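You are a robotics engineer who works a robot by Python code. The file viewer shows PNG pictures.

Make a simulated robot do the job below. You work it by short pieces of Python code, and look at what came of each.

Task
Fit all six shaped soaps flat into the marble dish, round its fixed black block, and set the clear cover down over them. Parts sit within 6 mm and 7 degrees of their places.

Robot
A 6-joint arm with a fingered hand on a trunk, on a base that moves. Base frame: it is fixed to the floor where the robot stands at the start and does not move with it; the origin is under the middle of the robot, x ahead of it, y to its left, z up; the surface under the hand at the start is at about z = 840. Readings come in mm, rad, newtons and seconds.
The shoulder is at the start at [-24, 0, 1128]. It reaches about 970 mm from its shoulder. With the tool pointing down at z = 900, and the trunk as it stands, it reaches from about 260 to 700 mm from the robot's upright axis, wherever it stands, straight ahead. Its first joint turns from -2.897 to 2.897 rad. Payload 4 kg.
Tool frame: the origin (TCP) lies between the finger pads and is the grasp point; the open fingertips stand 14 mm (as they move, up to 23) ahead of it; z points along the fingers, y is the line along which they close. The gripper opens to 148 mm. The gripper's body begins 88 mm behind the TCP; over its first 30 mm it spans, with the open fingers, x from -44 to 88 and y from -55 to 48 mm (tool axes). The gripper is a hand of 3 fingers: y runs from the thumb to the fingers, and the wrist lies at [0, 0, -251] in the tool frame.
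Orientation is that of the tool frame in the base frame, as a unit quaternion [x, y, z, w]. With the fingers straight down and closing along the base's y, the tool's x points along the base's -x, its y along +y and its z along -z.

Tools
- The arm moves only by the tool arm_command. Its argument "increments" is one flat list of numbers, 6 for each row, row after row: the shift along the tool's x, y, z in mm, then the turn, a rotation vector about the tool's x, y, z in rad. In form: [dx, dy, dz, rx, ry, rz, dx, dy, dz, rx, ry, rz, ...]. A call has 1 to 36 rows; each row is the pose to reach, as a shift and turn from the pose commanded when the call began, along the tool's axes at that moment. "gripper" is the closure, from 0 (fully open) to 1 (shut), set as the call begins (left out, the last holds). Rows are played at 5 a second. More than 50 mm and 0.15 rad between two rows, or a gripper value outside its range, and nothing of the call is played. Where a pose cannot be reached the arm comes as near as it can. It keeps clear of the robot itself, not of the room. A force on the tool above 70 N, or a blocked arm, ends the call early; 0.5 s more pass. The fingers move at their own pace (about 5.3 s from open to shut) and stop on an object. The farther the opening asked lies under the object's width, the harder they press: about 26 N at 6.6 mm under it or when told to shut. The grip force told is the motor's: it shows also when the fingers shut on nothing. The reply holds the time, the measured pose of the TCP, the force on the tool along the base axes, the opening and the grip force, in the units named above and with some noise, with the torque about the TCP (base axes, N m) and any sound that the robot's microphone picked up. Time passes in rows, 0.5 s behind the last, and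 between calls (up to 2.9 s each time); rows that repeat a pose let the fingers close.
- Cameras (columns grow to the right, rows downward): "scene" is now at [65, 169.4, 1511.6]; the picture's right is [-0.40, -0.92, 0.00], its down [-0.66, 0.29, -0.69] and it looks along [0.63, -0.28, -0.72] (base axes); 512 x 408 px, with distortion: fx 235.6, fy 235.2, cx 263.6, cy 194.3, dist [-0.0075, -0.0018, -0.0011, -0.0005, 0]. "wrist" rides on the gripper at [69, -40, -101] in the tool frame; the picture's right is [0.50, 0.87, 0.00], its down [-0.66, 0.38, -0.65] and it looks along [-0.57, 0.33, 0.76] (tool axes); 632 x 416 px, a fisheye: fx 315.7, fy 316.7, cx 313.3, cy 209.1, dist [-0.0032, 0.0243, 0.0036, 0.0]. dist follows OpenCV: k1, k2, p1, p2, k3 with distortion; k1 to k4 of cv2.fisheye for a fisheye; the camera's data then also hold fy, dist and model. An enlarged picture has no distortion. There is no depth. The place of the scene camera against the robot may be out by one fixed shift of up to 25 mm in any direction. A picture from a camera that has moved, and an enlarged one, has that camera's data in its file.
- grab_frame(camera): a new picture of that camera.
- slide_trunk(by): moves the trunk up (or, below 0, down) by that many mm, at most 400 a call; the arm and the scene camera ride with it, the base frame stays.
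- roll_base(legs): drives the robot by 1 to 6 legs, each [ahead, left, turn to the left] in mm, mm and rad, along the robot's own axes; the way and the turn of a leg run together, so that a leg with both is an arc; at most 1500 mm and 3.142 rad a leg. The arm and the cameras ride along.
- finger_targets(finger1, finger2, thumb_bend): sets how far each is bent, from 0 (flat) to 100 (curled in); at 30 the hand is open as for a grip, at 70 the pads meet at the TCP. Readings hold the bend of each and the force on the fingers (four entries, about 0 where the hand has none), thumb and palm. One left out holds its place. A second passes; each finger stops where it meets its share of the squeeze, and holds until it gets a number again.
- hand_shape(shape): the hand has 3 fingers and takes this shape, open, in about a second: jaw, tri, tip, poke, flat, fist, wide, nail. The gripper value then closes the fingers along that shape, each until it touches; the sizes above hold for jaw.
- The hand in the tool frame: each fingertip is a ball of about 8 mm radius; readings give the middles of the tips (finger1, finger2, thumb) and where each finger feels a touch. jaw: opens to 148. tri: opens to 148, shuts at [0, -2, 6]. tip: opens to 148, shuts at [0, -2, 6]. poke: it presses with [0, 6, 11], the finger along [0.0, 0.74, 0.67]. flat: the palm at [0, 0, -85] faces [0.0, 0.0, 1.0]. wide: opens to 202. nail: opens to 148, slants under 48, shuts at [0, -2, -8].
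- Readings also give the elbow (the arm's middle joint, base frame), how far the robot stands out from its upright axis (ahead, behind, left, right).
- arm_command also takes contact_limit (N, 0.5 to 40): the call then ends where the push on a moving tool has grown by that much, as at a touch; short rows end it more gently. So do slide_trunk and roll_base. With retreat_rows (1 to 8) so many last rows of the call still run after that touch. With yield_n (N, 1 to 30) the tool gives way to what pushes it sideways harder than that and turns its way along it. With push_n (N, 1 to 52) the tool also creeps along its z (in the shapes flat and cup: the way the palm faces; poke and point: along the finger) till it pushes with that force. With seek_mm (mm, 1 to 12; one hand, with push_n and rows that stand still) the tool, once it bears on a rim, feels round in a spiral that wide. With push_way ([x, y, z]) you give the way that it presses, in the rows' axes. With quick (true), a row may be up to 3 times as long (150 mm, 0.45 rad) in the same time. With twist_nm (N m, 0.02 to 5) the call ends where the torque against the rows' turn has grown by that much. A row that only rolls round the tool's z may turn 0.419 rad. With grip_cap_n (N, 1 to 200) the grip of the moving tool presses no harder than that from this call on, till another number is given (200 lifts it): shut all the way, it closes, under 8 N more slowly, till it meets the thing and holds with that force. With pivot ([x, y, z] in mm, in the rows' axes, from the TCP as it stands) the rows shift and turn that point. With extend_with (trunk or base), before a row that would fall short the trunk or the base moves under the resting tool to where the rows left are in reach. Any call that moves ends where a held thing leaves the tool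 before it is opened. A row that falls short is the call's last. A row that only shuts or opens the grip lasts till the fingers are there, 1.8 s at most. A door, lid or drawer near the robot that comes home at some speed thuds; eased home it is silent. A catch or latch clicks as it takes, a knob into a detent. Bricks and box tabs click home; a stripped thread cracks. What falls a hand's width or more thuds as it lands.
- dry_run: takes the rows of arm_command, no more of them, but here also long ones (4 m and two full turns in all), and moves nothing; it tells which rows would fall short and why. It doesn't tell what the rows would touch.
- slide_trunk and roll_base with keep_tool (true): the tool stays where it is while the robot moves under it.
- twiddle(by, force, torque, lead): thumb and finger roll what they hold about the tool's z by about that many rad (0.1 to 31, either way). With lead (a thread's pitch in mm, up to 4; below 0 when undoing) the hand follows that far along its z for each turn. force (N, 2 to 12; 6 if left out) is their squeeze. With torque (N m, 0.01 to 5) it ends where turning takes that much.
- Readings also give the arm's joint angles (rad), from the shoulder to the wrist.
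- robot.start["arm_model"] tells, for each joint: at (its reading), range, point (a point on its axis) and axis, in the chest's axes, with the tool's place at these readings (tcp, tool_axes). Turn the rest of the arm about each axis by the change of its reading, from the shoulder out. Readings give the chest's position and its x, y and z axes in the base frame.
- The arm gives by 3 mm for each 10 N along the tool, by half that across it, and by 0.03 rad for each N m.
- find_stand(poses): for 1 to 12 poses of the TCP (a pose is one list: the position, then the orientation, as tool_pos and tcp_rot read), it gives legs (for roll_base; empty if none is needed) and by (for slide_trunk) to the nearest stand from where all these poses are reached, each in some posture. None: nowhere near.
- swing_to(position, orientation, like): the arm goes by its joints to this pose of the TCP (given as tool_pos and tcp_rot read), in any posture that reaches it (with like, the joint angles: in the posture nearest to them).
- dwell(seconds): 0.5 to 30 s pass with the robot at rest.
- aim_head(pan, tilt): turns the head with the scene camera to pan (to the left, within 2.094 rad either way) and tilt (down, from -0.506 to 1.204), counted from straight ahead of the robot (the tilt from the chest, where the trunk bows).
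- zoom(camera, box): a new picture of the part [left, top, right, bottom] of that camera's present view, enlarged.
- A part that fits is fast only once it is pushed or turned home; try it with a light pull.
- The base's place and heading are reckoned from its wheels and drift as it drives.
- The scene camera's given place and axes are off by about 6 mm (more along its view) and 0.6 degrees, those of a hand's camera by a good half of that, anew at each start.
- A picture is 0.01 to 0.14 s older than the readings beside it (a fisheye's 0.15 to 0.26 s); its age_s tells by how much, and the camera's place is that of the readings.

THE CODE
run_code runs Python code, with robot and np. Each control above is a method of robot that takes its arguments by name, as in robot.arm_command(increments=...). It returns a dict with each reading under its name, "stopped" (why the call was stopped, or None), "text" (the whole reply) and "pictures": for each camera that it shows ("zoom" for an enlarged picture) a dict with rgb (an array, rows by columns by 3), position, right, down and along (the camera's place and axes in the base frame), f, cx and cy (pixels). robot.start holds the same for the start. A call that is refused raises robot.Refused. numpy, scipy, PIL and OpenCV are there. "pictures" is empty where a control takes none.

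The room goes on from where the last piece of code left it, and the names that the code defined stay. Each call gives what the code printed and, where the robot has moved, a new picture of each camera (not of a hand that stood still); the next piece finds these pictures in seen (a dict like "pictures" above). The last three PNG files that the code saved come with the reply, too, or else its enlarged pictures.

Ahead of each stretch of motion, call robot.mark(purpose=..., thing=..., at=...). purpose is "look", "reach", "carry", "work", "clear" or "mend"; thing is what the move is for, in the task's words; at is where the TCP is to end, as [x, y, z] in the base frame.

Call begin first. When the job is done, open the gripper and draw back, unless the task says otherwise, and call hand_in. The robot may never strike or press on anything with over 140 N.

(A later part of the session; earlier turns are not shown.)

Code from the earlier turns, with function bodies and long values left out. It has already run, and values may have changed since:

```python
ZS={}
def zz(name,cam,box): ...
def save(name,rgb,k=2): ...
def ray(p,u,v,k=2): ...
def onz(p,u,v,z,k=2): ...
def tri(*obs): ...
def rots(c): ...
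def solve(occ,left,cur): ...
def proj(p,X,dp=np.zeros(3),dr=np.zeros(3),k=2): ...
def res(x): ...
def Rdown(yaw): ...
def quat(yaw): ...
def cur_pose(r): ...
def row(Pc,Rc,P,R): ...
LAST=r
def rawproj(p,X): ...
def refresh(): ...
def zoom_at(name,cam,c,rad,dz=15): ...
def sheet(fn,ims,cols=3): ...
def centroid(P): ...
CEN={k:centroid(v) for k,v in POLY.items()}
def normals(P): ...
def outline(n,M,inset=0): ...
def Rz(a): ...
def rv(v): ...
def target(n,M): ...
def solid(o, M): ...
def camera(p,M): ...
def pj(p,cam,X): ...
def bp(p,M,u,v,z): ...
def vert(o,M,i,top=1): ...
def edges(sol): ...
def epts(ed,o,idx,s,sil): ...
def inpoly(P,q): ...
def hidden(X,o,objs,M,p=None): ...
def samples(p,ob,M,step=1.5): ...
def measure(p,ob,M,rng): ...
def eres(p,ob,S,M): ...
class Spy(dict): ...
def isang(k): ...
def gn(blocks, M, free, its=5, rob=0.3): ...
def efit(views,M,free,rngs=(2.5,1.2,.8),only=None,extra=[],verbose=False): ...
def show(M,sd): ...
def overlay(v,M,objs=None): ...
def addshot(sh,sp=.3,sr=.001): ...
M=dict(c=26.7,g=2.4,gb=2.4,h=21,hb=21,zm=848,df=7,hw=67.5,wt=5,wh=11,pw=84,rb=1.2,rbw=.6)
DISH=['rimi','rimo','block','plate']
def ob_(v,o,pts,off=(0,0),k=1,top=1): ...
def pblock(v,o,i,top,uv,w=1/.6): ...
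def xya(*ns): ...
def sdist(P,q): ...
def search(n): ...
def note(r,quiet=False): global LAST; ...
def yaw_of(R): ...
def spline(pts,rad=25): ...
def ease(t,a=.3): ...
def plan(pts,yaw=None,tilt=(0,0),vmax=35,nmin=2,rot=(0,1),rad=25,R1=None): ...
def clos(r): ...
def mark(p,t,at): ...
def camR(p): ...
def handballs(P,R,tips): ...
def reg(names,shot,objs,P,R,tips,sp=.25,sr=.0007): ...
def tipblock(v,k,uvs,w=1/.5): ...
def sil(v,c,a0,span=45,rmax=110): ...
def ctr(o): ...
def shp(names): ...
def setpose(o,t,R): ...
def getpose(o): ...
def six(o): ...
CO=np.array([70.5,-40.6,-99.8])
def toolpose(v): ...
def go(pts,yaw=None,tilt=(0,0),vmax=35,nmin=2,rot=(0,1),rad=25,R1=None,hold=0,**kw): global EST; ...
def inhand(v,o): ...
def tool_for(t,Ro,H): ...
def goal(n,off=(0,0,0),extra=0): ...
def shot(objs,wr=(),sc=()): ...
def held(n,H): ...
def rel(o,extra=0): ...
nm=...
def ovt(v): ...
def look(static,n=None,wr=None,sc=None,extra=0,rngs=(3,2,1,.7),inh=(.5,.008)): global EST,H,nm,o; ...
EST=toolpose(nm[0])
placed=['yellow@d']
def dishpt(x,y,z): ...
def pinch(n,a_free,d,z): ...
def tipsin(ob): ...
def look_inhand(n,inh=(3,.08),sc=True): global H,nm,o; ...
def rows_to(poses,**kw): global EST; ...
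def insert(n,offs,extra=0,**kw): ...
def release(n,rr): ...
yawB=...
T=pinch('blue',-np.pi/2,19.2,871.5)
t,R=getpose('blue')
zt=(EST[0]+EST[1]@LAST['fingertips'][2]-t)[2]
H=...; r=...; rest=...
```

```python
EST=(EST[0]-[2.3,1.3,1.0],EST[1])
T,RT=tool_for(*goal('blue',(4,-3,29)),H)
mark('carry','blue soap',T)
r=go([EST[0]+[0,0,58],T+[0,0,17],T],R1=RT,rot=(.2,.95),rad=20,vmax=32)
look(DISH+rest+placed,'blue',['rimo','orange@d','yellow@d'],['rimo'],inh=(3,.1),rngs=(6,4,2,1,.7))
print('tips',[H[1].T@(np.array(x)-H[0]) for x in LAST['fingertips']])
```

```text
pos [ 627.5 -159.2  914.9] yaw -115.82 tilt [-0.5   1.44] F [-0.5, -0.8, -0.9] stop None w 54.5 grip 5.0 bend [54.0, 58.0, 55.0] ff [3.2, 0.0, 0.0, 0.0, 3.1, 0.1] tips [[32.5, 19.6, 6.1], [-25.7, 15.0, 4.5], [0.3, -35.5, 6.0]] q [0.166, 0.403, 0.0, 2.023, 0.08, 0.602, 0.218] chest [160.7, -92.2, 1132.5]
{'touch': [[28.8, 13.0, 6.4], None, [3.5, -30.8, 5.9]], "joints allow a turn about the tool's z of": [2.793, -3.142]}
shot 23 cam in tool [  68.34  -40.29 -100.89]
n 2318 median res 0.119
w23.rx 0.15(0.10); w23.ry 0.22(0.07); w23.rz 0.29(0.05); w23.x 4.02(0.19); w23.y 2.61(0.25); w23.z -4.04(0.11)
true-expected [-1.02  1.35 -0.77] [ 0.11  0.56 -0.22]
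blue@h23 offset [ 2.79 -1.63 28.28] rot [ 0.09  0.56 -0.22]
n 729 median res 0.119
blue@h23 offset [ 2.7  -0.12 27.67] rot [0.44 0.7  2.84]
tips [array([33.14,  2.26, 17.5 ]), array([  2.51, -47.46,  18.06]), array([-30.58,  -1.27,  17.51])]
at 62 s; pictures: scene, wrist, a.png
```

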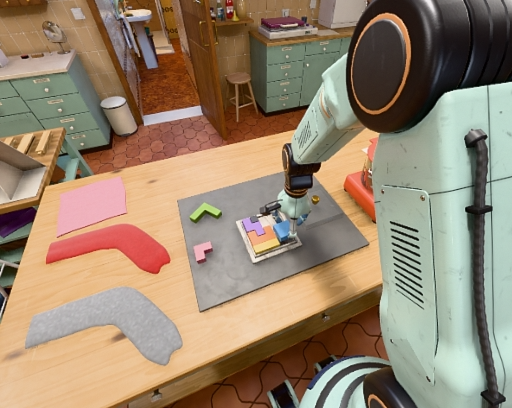

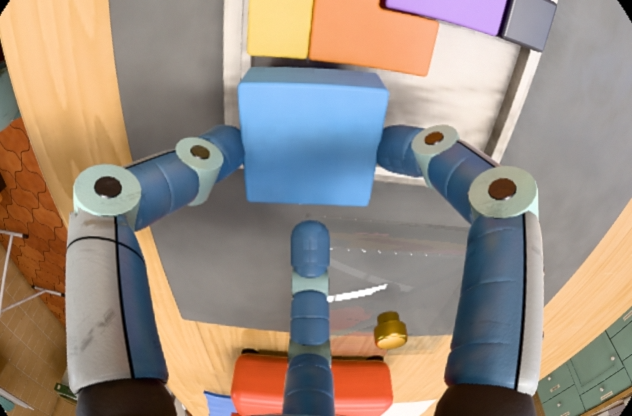

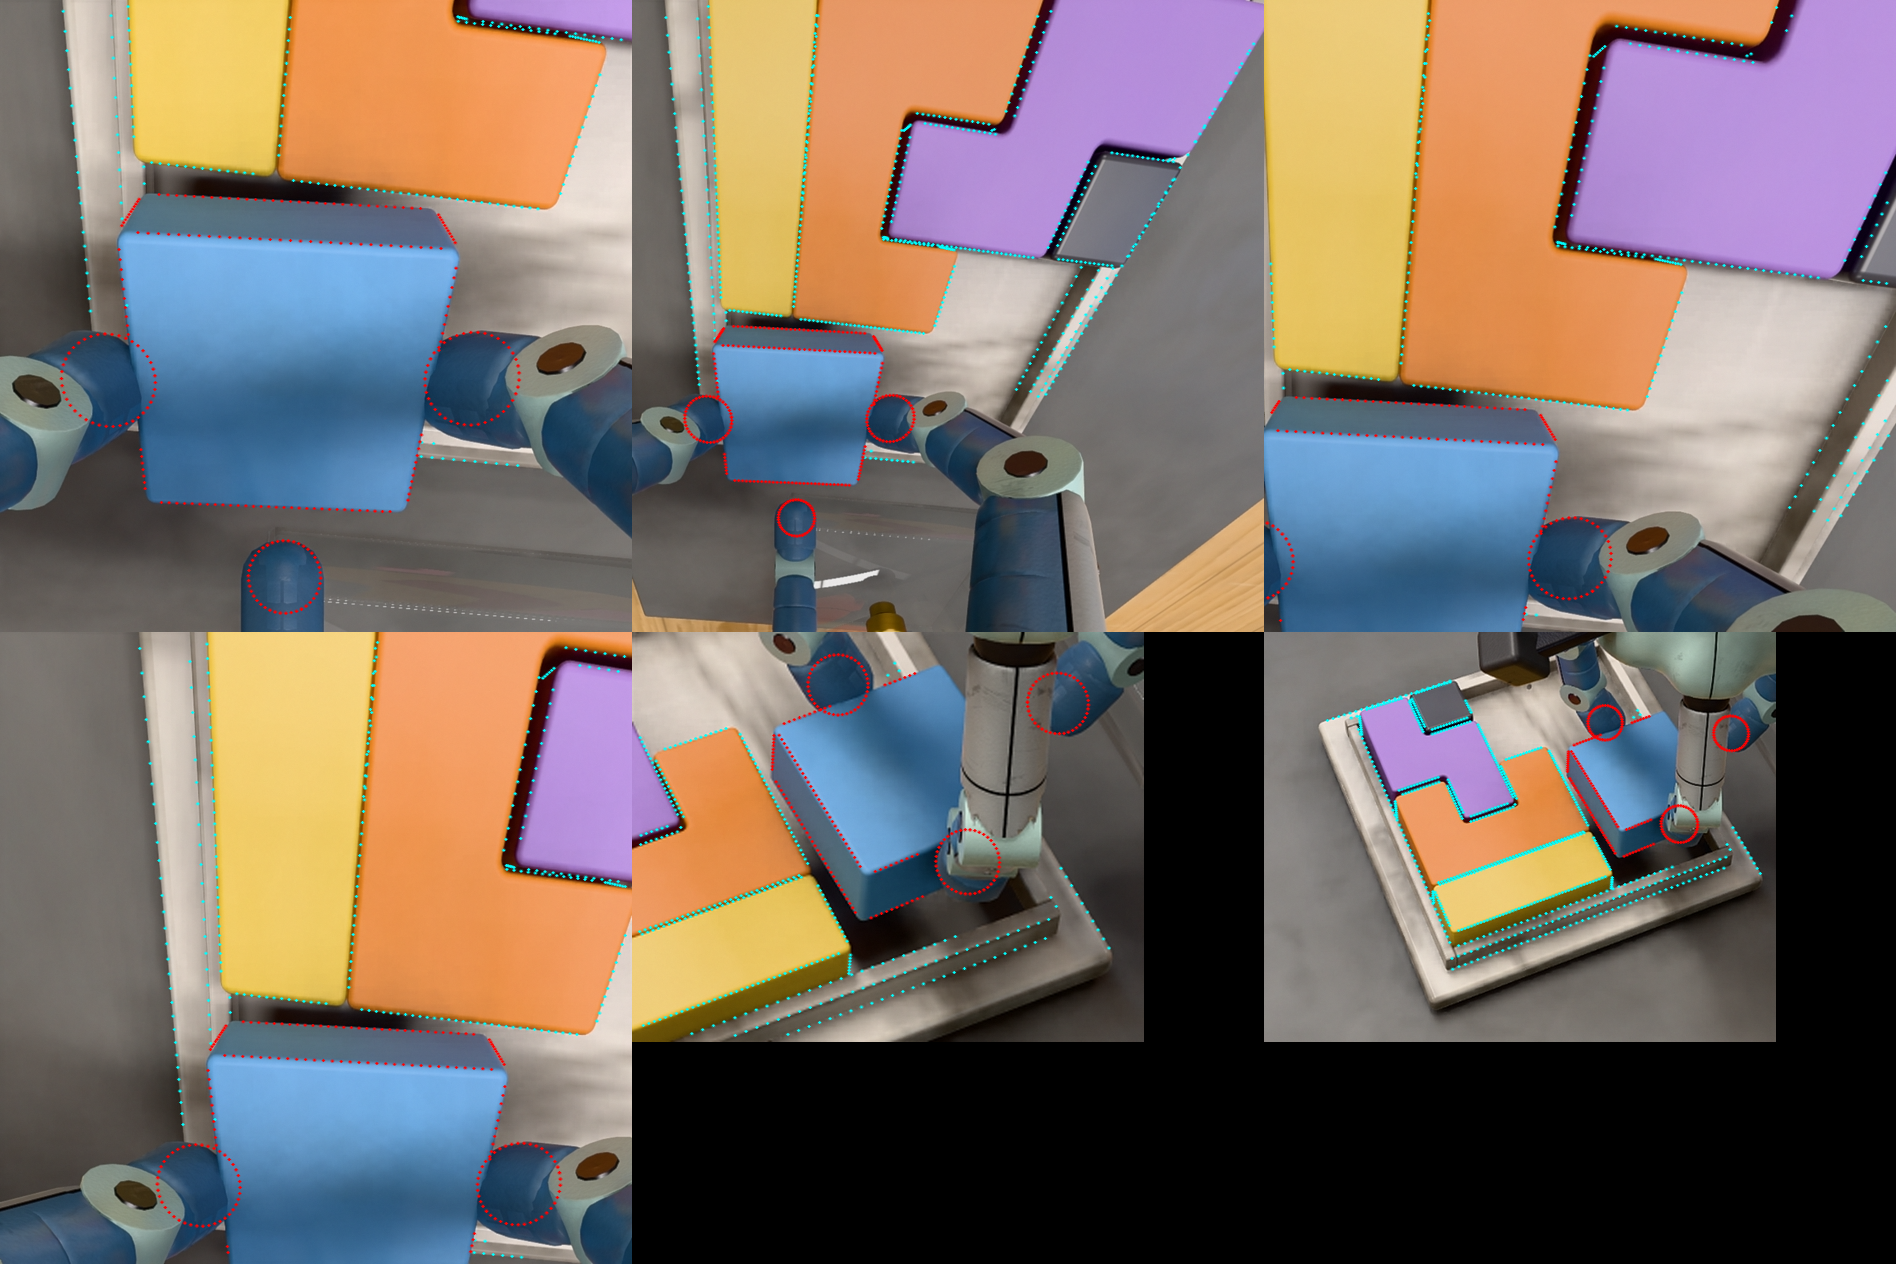

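```python
r=insert('blue',[(2.5,-1.2,26.5),(2.3,-1.4,23.5),(2,-1.2,19.5),(1.7,-.6,15.5),(1.5,0,13)],contact_limit=3)
look(DISH+rest+placed,'blue',['rimo','yellow@d'],['rimo'],inh=(1.5,.05))
```

```text
pos [ 625.6 -159.   899.7] yaw -118.25 tilt [0.43 1.06] F [-1.5, 0.5, -1.3] stop None w 51.7 grip 4.4 bend [55.0, 63.0, 55.0] ff [8.1, 0.0, 0.1, 0.1, 8.1, 0.1] tips [[29.3, 19.8, 5.7], [-20.2, 10.7, 2.8], [-0.4, -35.4, 6.0]] q [0.164, 0.424, 0.0, 2.046, 0.082, 0.541, 0.258] chest [160.8, -92.2, 1132.5]
{'touch': [[26.6, 14.7, 6.5], None, [2.1, -30.6, 5.4]], "joints allow a turn about the tool's z of": [2.618, -3.316]}
shot 24 cam in tool [  69.09  -39.99 -101.16]
n 1917 median res 0.124
w24.rx 0.14(0.09); w24.ry 0.18(0.08); w24.rz 0.23(0.06); w24.x 4.00(0.19); w24.y 1.68(0.20); w24.z -3.97(0.11)
true-expected [ 0.78 -0.38 -0.39] [ 0.11 -0.1   0.38]
blue@h24 offset [ 2.21 -0.33 12.64] rot [ 0.11 -0.1   0.38]
n 525 median res 0.114
blue@h24 offset [ 2.17 -0.5  12.71] rot [1.31 0.13 0.31]
at 63 s; pictures: scene, wrist, a.png
```

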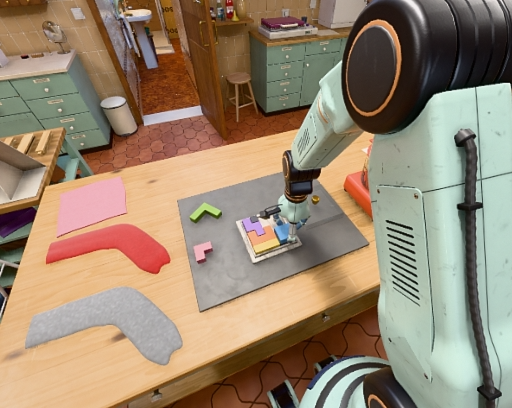

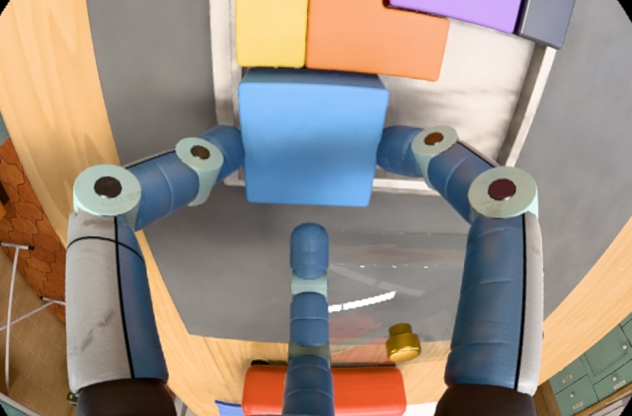

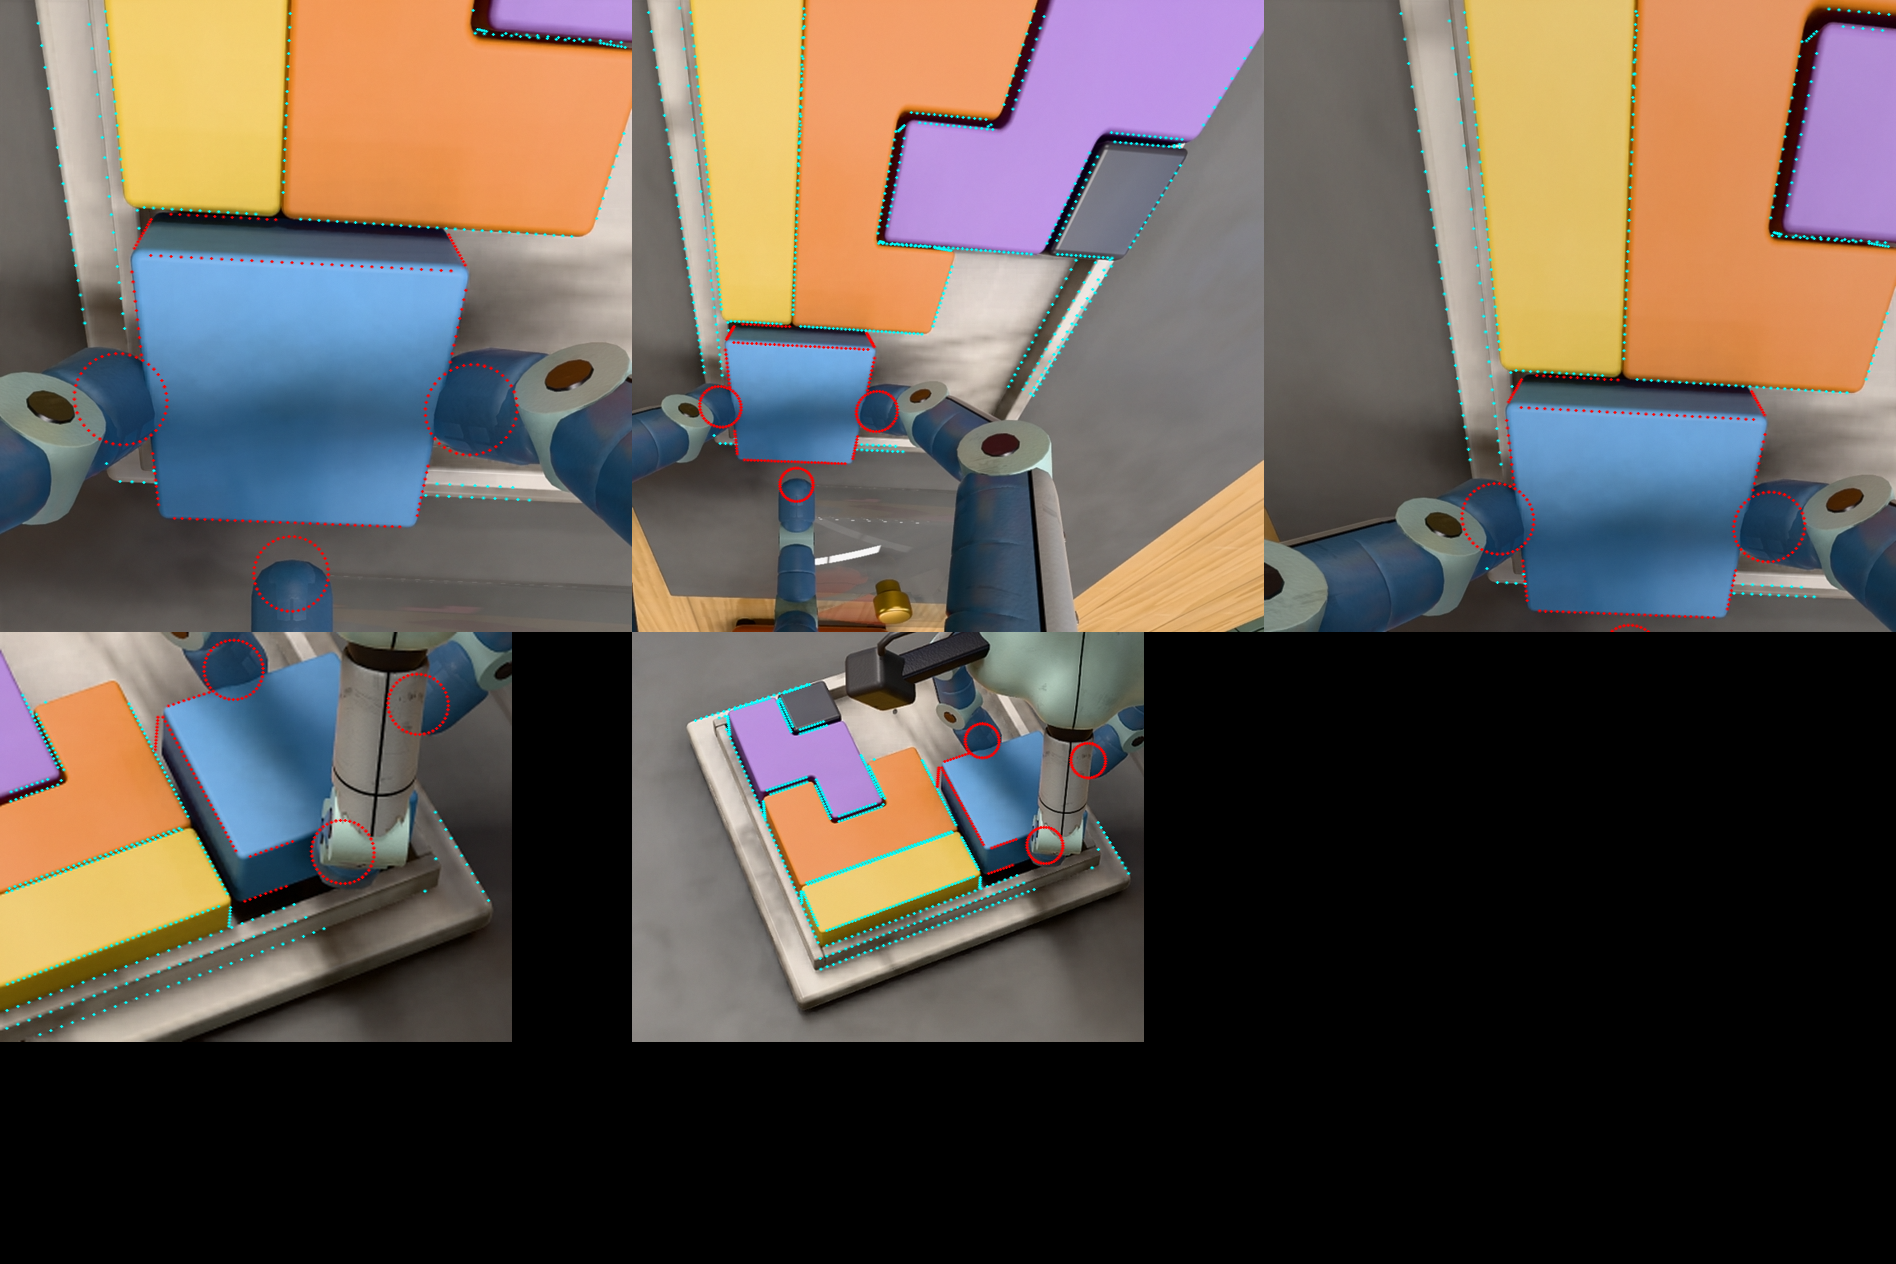

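```python
r=insert('blue',[(1.9,.5,11.8),(1.6,.6,9.5),(1,.5,7),(0,.2,5),(-1,0,3.5),(-1.2,0,2),(-1.2,0,.8)],contact_limit=3)
look(DISH+rest+placed,'blue',['rimo','yellow@d'],['rimo'],inh=(1.5,.05))
```

```text
pos [ 623.  -157.7  887.5] yaw -118.66 tilt [ 0.55 -0.47] F [0.0, -0.1, 0.5] stop None w 51.1 grip 3.0 bend [55.0, 62.0, 55.0] ff [6.9, 0.0, 0.0, 0.0, 6.6, 0.0] tips [[30.0, 19.2, 6.4], [-20.3, 11.0, 3.9], [-0.4, -35.4, 6.0]] q [0.145, 0.442, 0.0, 2.066, 0.026, 0.494, 0.328] chest [160.7, -92.3, 1132.5]
{'touch': [[26.5, 13.8, 5.6], None, [1.7, -30.3, 5.3]], "joints allow a turn about the tool's z of": [2.618, -3.316]}
shot 25 cam in tool [  67.35  -40.15 -101.89]
n 1896 median res 0.132
w25.rx 0.06(0.07); w25.ry -0.03(0.08); w25.rz 0.28(0.05); w25.x 3.20(0.17); w25.y 3.27(0.16); w25.z -4.87(0.10)
true-expected [-0.05  0.09 -0.58] [-0.37 -0.35  0.07]
blue@h25 offset [-1.12 -0.06  0.1 ] rot [-0.37 -0.36  0.07]
n 402 median res 0.052
blue@h25 offset [-1.03  0.65  1.28] rot [-3.37  0.38 -0.54]
at 65 s; pictures: scene, wrist, a.png
```

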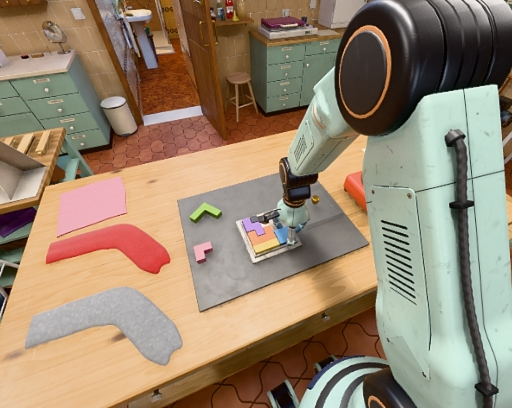

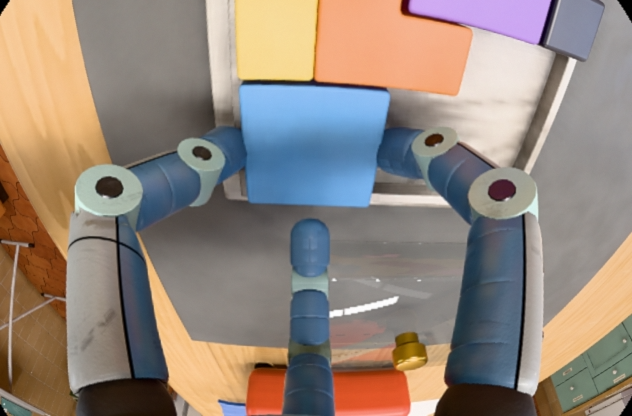

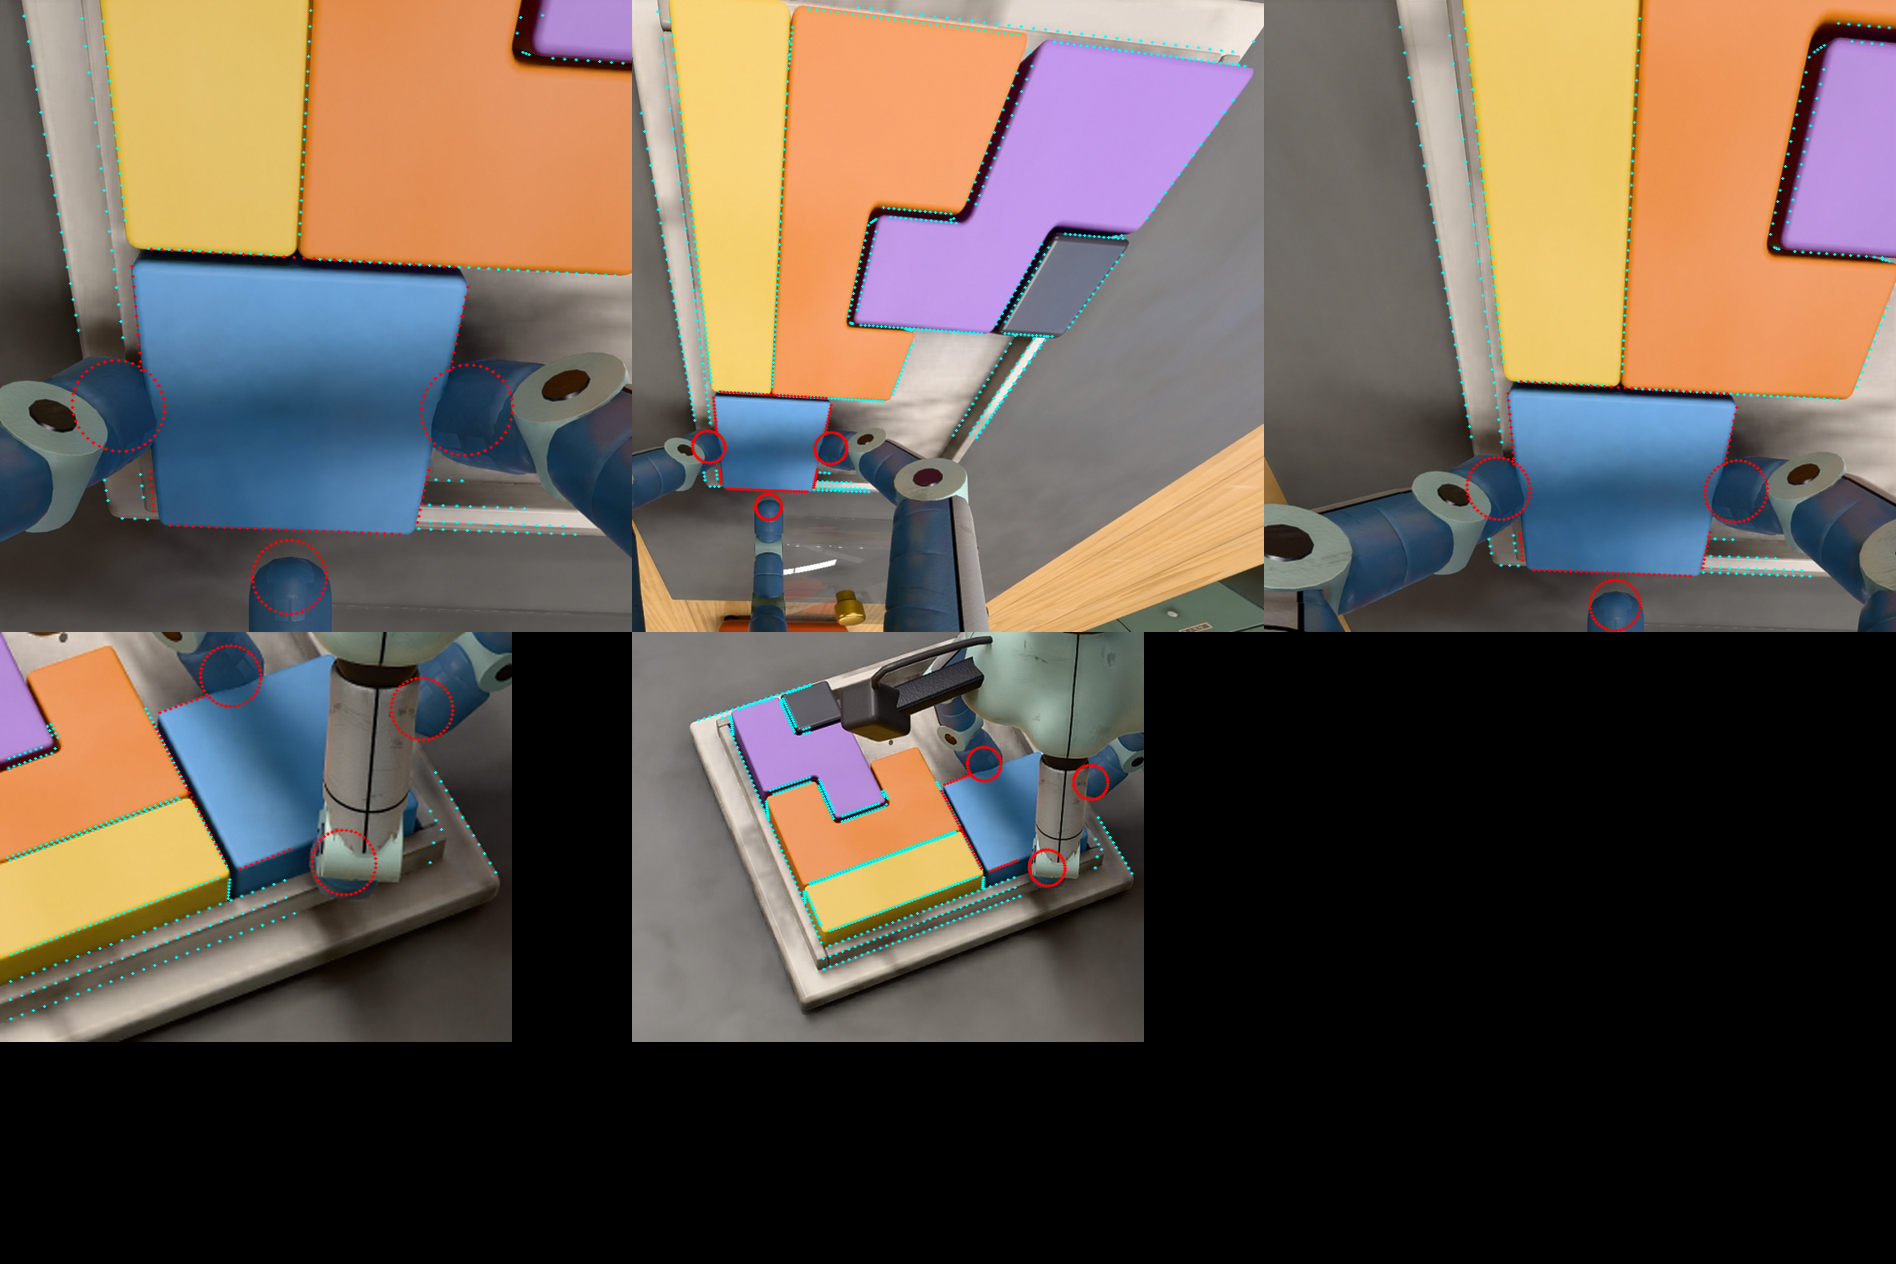

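```python
def corner(n,z):
    t,R=getpose(n);cc={'green':(4.5,.5),'pink':(3.5,1.5)}[n]
    T=t+R@np.r_[(np.array(cc)-CEN[n])*M['c']+[-3.05,3.05],0];T[2]=z;return T,M[n+'.a']-np.radians(135)
if release('blue soap',41.5):
    T,yawG=corner('green',871.2)
    mark('reach','green soap',T)
    r=go([EST[0]+[0,0,20]],nmin=2)
    r=go([EST[0]+[0,0,18],T+[0,0,48],T+[0,0,24]],yawG,rot=(.1,1),rad=20,vmax=42,gripper=clos(31.5))
    look(DISH+rest+placed,None,['green','rimo'],['rimo'],rngs=(6,4,2,1,.7))
    setpose('blue@d',*goal('blue',(-1,.5,0)));placed.append('blue@d')
    for v in nm:ZS[v]['objs'].append('blue@d')
    efit(nm[2:],M,xya(*placed),only=placed,rngs=(1.2,.7,.5));[rel(x) for x in placed]
    tipsin('green');sheet('a.png',[ovt(v) for v in nm])
```

```text
pos [ 622.9 -157.7  887.4] yaw -118.66 tilt [ 0.55 -0.47] F [1.2, 0.1, 0.7] stop None w 66.3 grip 0.0 bend [52.0, 53.0, 52.0] ff [0.0, 0.1, 0.0, 0.0, 0.0, 0.0] tips [[36.3, 20.9, 5.7], [-34.4, 19.9, 5.6], [-0.1, -40.8, 5.7]] q [0.147, 0.442, 0.0, 2.066, 0.026, 0.494, 0.328] chest [160.8, -92.2, 1132.5]
{'mean force': [-0.29, -0.06, 0.26], "joints allow a turn about the tool's z of": [2.618, -3.316]}
pos [ 622.7 -156.7  908.6] yaw -118.56 tilt [ 0.7  -0.51] F [0.3, 0.6, 0.5] stop None w 66.4 grip 0.1 bend [52.0, 52.0, 52.0] ff [0.1, 0.0, 0.0, 0.1, 0.0, 0.1] tips [[36.3, 20.9, 5.7], [-34.4, 19.9, 5.6], [-0.1, -40.8, 5.7]] q [0.145, 0.396, 0.0, 2.063, 0.024, 0.541, 0.333] chest [160.7, -92.3, 1132.5]
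{"joints allow a turn about the tool's z of": [2.618, -3.316]}
pos [846.2  56.5 898.3] yaw -100.07 tilt [ 0.06 -0.25] F [-0.3, -0.5, -0.5] stop None w 46.2 grip 0.0 bend [58.0, 58.0, 58.0] ff [0.0, 0.0, 0.0, 0.0, 0.0, 0.0] tips [[26.0, 16.2, 6.4], [-27.1, 15.6, 6.3], [-0.5, -31.5, 6.0]] q [-0.23, 0.949, 0.0, 0.967, -0.037, 1.101, 0.417] chest [160.7, -92.0, 1132.5]
{"joints allow a turn about the tool's z of": [2.443, -3.316]}
shot 26 cam in tool [  67.63  -39.93 -100.25]
n 979 median res 0.121
w26.rx 0.21(0.16); w26.ry 0.03(0.12); w26.rz 0.12(0.06); w26.x 2.49(0.38); w26.y 4.35(0.39); w26.z -1.95(0.37)
true-expected [1.31 0.43 1.19] [ 0.02  0.07 -0.21]
n 334 median res 0.078
yellow@d offset [-0.86  0.64  0.  ] rot [ 0.    0.   -0.07]
orange@d offset [-1.56  0.26  0.  ] rot [ 0.    0.   -0.11]
purple@d offset [-0.26 -0.01  0.  ] rot [ 0.    0.   -0.52]
blue@d offset [-3.64  0.35  0.  ] rot [0. 0. 9.]
tips in green [array([43.77, -6.17, 40.66]), array([  5.67, -43.16,  40.75]), array([-8.64,  9.01, 41.11])]
at 70 s; pictures: scene, wrist, a.png
```

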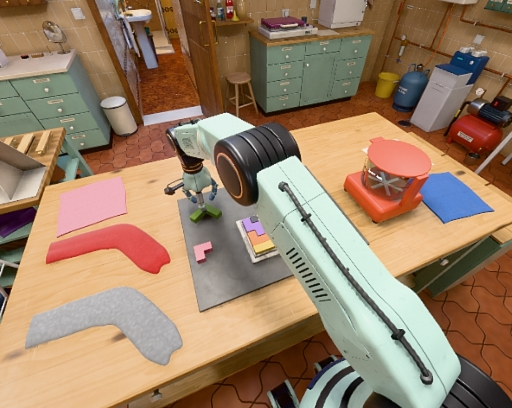

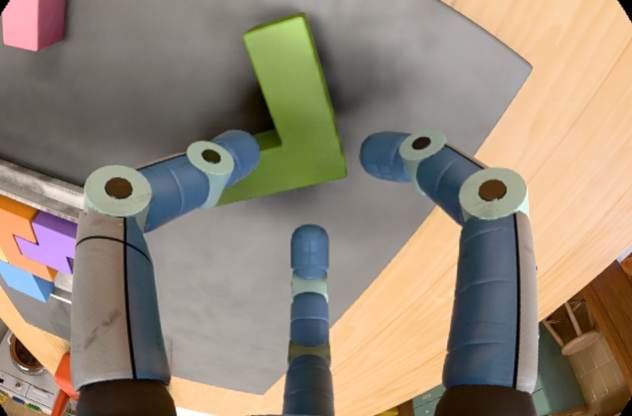

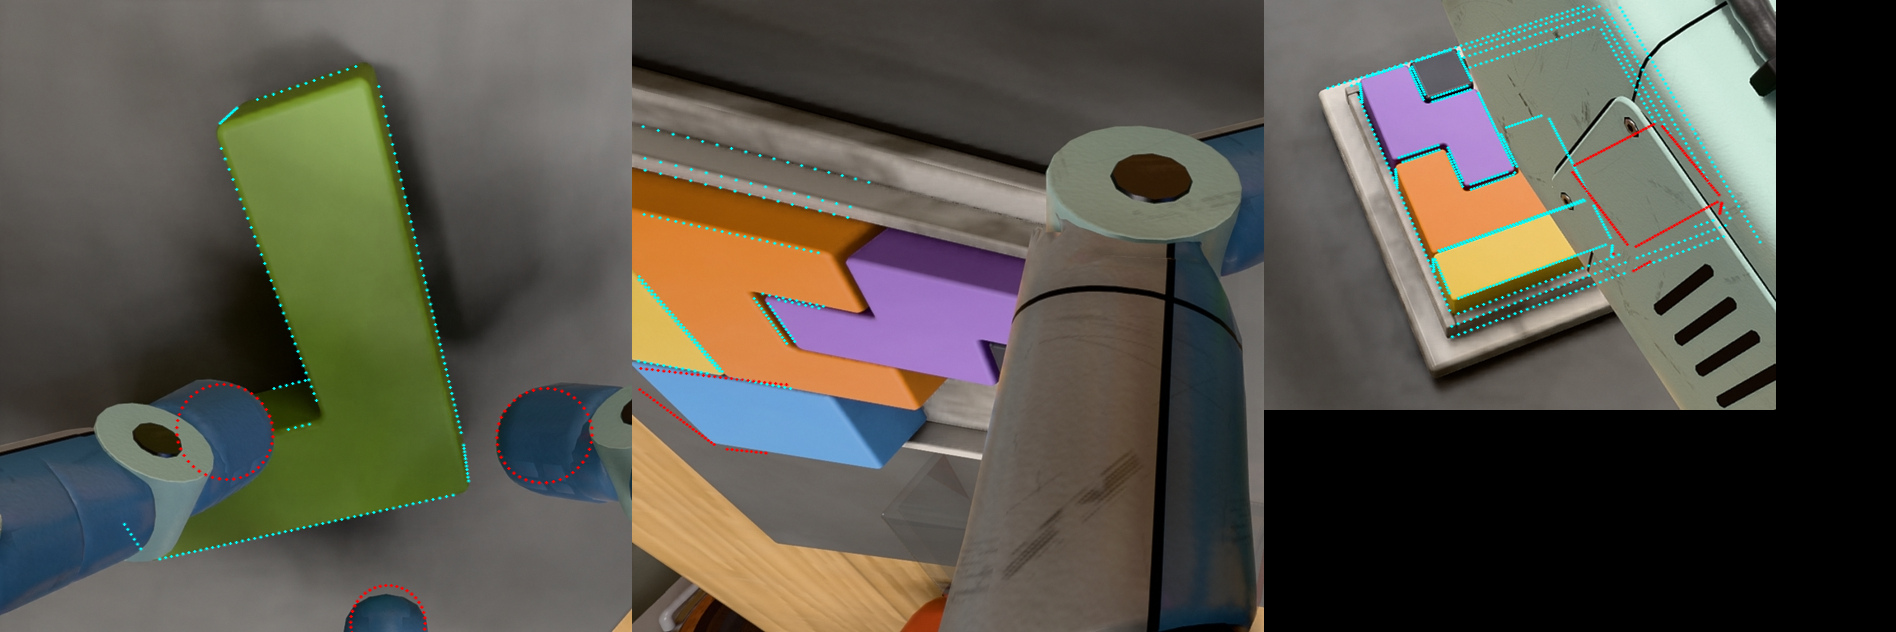

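```python
setpose('blue@d',*goal('blue',(-1,.5,0)));M['purple@d.a']=M['dish.a']-np.radians(.35)
T,yawG=corner('green',871.3)
mark('reach','green soap',T)
r=go([T+[0,0,14],T],yawG,nmin=6,rad=8,contact_limit=5)
look(DISH+rest+placed,None,['green','rimo',(ctr('pink'),42)],[],rngs=(4,2,1,.7));tipsin('green')
t,R=getpose('green');zt=(EST[0]+EST[1]@LAST['fingertips'][2]-t)[2]
if not r['stopped'] and 13<zt<18.5:
    r=note(robot.arm_command(increments=[0]*6,gripper=clos(20),grip_cap_n=9))
    rest=[n for n in rest if n!='green'];H=(EST[1].T@(t-EST[0]),EST[1].T@R)
    look_inhand('green',(2,.04))
```

```text
pos [844.2  54.5 872.3] yaw -100.23 tilt [-0.16  0.01] F [0.2, 0.0, -0.6] stop None w 46.2 grip 0.1 bend [58.0, 58.0, 58.0] ff [0.1, 0.1, 0.0, 0.0, 0.0, 0.0] tips [[26.0, 16.2, 6.4], [-27.1, 15.6, 6.3], [-0.5, -31.5, 6.0]] q [-0.227, 0.981, 0.0, 0.984, -0.037, 1.054, 0.419] chest [160.7, -92.2, 1132.5]
{"joints allow a turn about the tool's z of": [2.443, -3.316]}
shot 27 cam in tool [ 69.43 -41.67 -99.5 ]
n 530 median res 0.098
w27.rx 0.09(0.08); w27.ry -0.06(0.09); w27.rz 0.51(0.06); w27.x 3.76(0.28); w27.y 4.23(0.23); w27.z -1.79(0.19)
true-expected [ 0.    0.08 -1.04] [-0.01  0.11  0.01]
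tips in green [array([42.48, -5.6 , 14.5 ]), array([  4.51, -42.72,  14.63]), array([-9.99,  9.39, 15.  ])]
pos [844.4  54.5 872. ] yaw -100.23 tilt [-0.16  0.01] F [-0.2, 0.4, -0.5] stop None w 31.6 grip 6.7 bend [62.0, 63.0, 62.0] ff [5.7, 5.8, 0.0, 0.0, 6.2, 0.0] tips [[18.6, 11.6, 4.8], [-19.0, 10.9, 5.2], [0.3, -20.0, 5.5]] q [-0.227, 0.981, 0.0, 0.984, -0.037, 1.054, 0.419] chest [160.8, -92.2, 1132.5]
{'mean force': [-0.2, 0.02, -0.01], 'touch': [[15.4, 7.5, 4.8], [-14.5, 7.3, 4.6], [-0.3, -17.0, 4.6]], "joints allow a turn about the tool's z of": [2.443, -3.316]}
shot 28 cam in tool [ 69.41 -41.77 -99.6 ]
n 138 median res 0.040
in hand [ -0.88 -16.93  18.93] change [-0.81  0.84 -2.04] [ 0.09 -0.2  -0.65]
tips [array([33.85, -6.81, 14.19]), array([  6.47, -32.59,  13.67]), array([-1.33,  2.99, 13.44])]
at 73 s; pictures: scene, wrist, a.png
```

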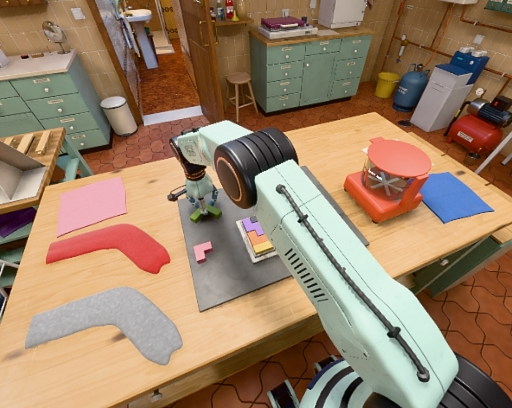

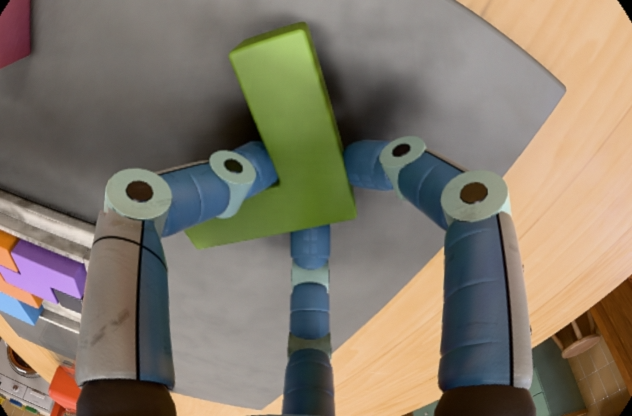

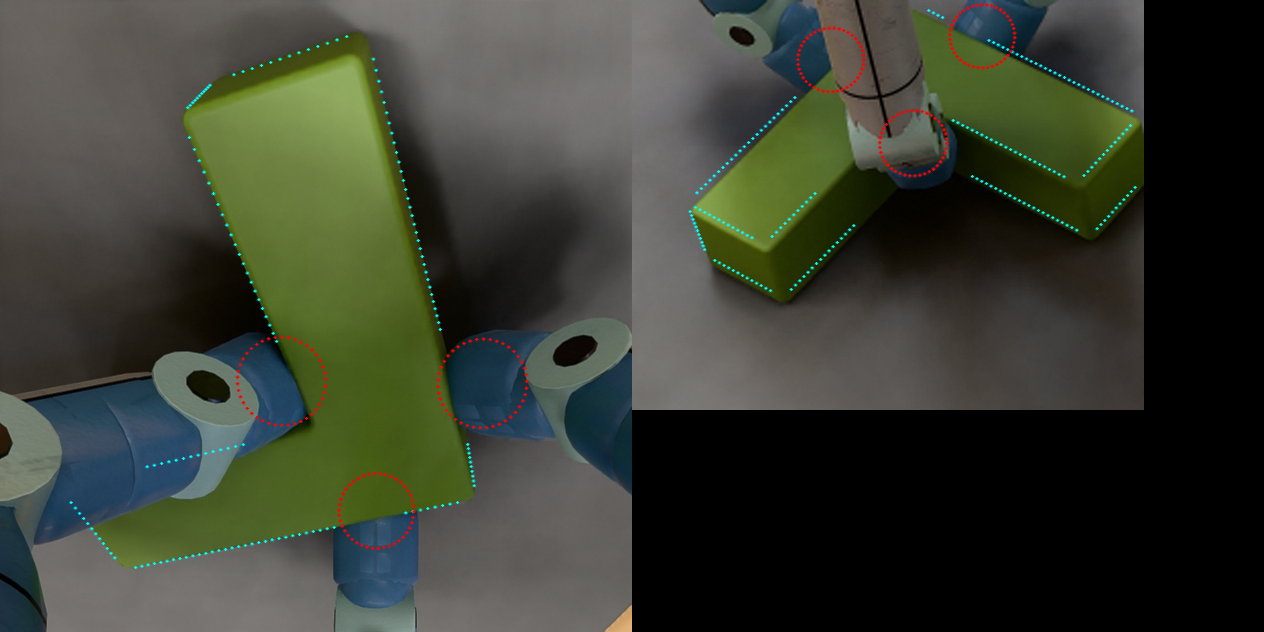

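```python
d=H[0]-CO;H=(H[0]+d/d[2]*1.5,H[1])
T,RT=tool_for(*goal('green',(1,-1,31)),H)
mark('carry','green soap',T)
r=go([EST[0]+[0,0,60],T+[0,0,17],T],R1=RT,rot=(.2,.95),rad=20,vmax=32)
look(DISH+rest+placed[:3],'green',['rimo','blue@d',(ctr('block'),35)],['rimo'],inh=(3,.1),rngs=(6,4,2,1,.7))
for v in nm:ZS[v]['objs'].append('blue@d')
efit(nm,M,xya('blue@d'),only=['blue@d'],rngs=(1.5,.7,.5));rel('blue@d')
print('tips',[H[1].T@(np.array(x)-H[0]) for x in LAST['fingertips']]);sheet('a.png',[ovt(v) for v in nm])
```

```text
pos [ 711.  -155.3  916. ] yaw -137.18 tilt [ 0.15 -0.06] F [-0.8, -0.4, -0.8] stop None w 31.6 grip 9.0 bend [63.0, 63.0, 62.0] ff [6.5, 7.0, 0.0, 0.1, 7.7, 0.0] tips [[18.9, 11.3, 5.0], [-18.9, 9.7, 5.2], [-0.2, -21.9, 5.2]] q [0.115, 0.546, 0.0, 1.731, 0.019, 0.731, 0.693] chest [160.7, -92.3, 1132.5]
{'touch': [[15.2, 7.0, 4.8], [-15.4, 6.3, 5.0], [-1.2, -17.2, 5.3]], "joints allow a turn about the tool's z of": [2.269, -3.665]}
shot 29 cam in tool [  69.07  -39.73 -100.13]
n 1943 median res 0.134
w29.rx 0.27(0.14); w29.ry 0.14(0.11); w29.rz 0.41(0.06); w29.x 4.17(0.27); w29.y 3.37(0.33); w29.z -3.18(0.20)
true-expected [-0.54 -1.81  0.47] [0.05 0.01 0.2 ]
green@h29 offset [ 0.46 -2.85 31.48] rot [0.05 0.01 0.2 ]
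n 761 median res 0.222
green@h29 offset [ 0.74 -1.77 32.68] rot [-1.95 -1.   -0.12]
n 177 median res 0.068
blue@d offset [-0.49  0.35  0.  ] rot [ 0.   0.  -0.1]
tips [array([34.29, -6.92, 13.45]), array([  6.27, -32.34,  12.75]), array([-2.63,  3.25, 14.21])]
at 76 s; pictures: scene, wrist, a.png
```

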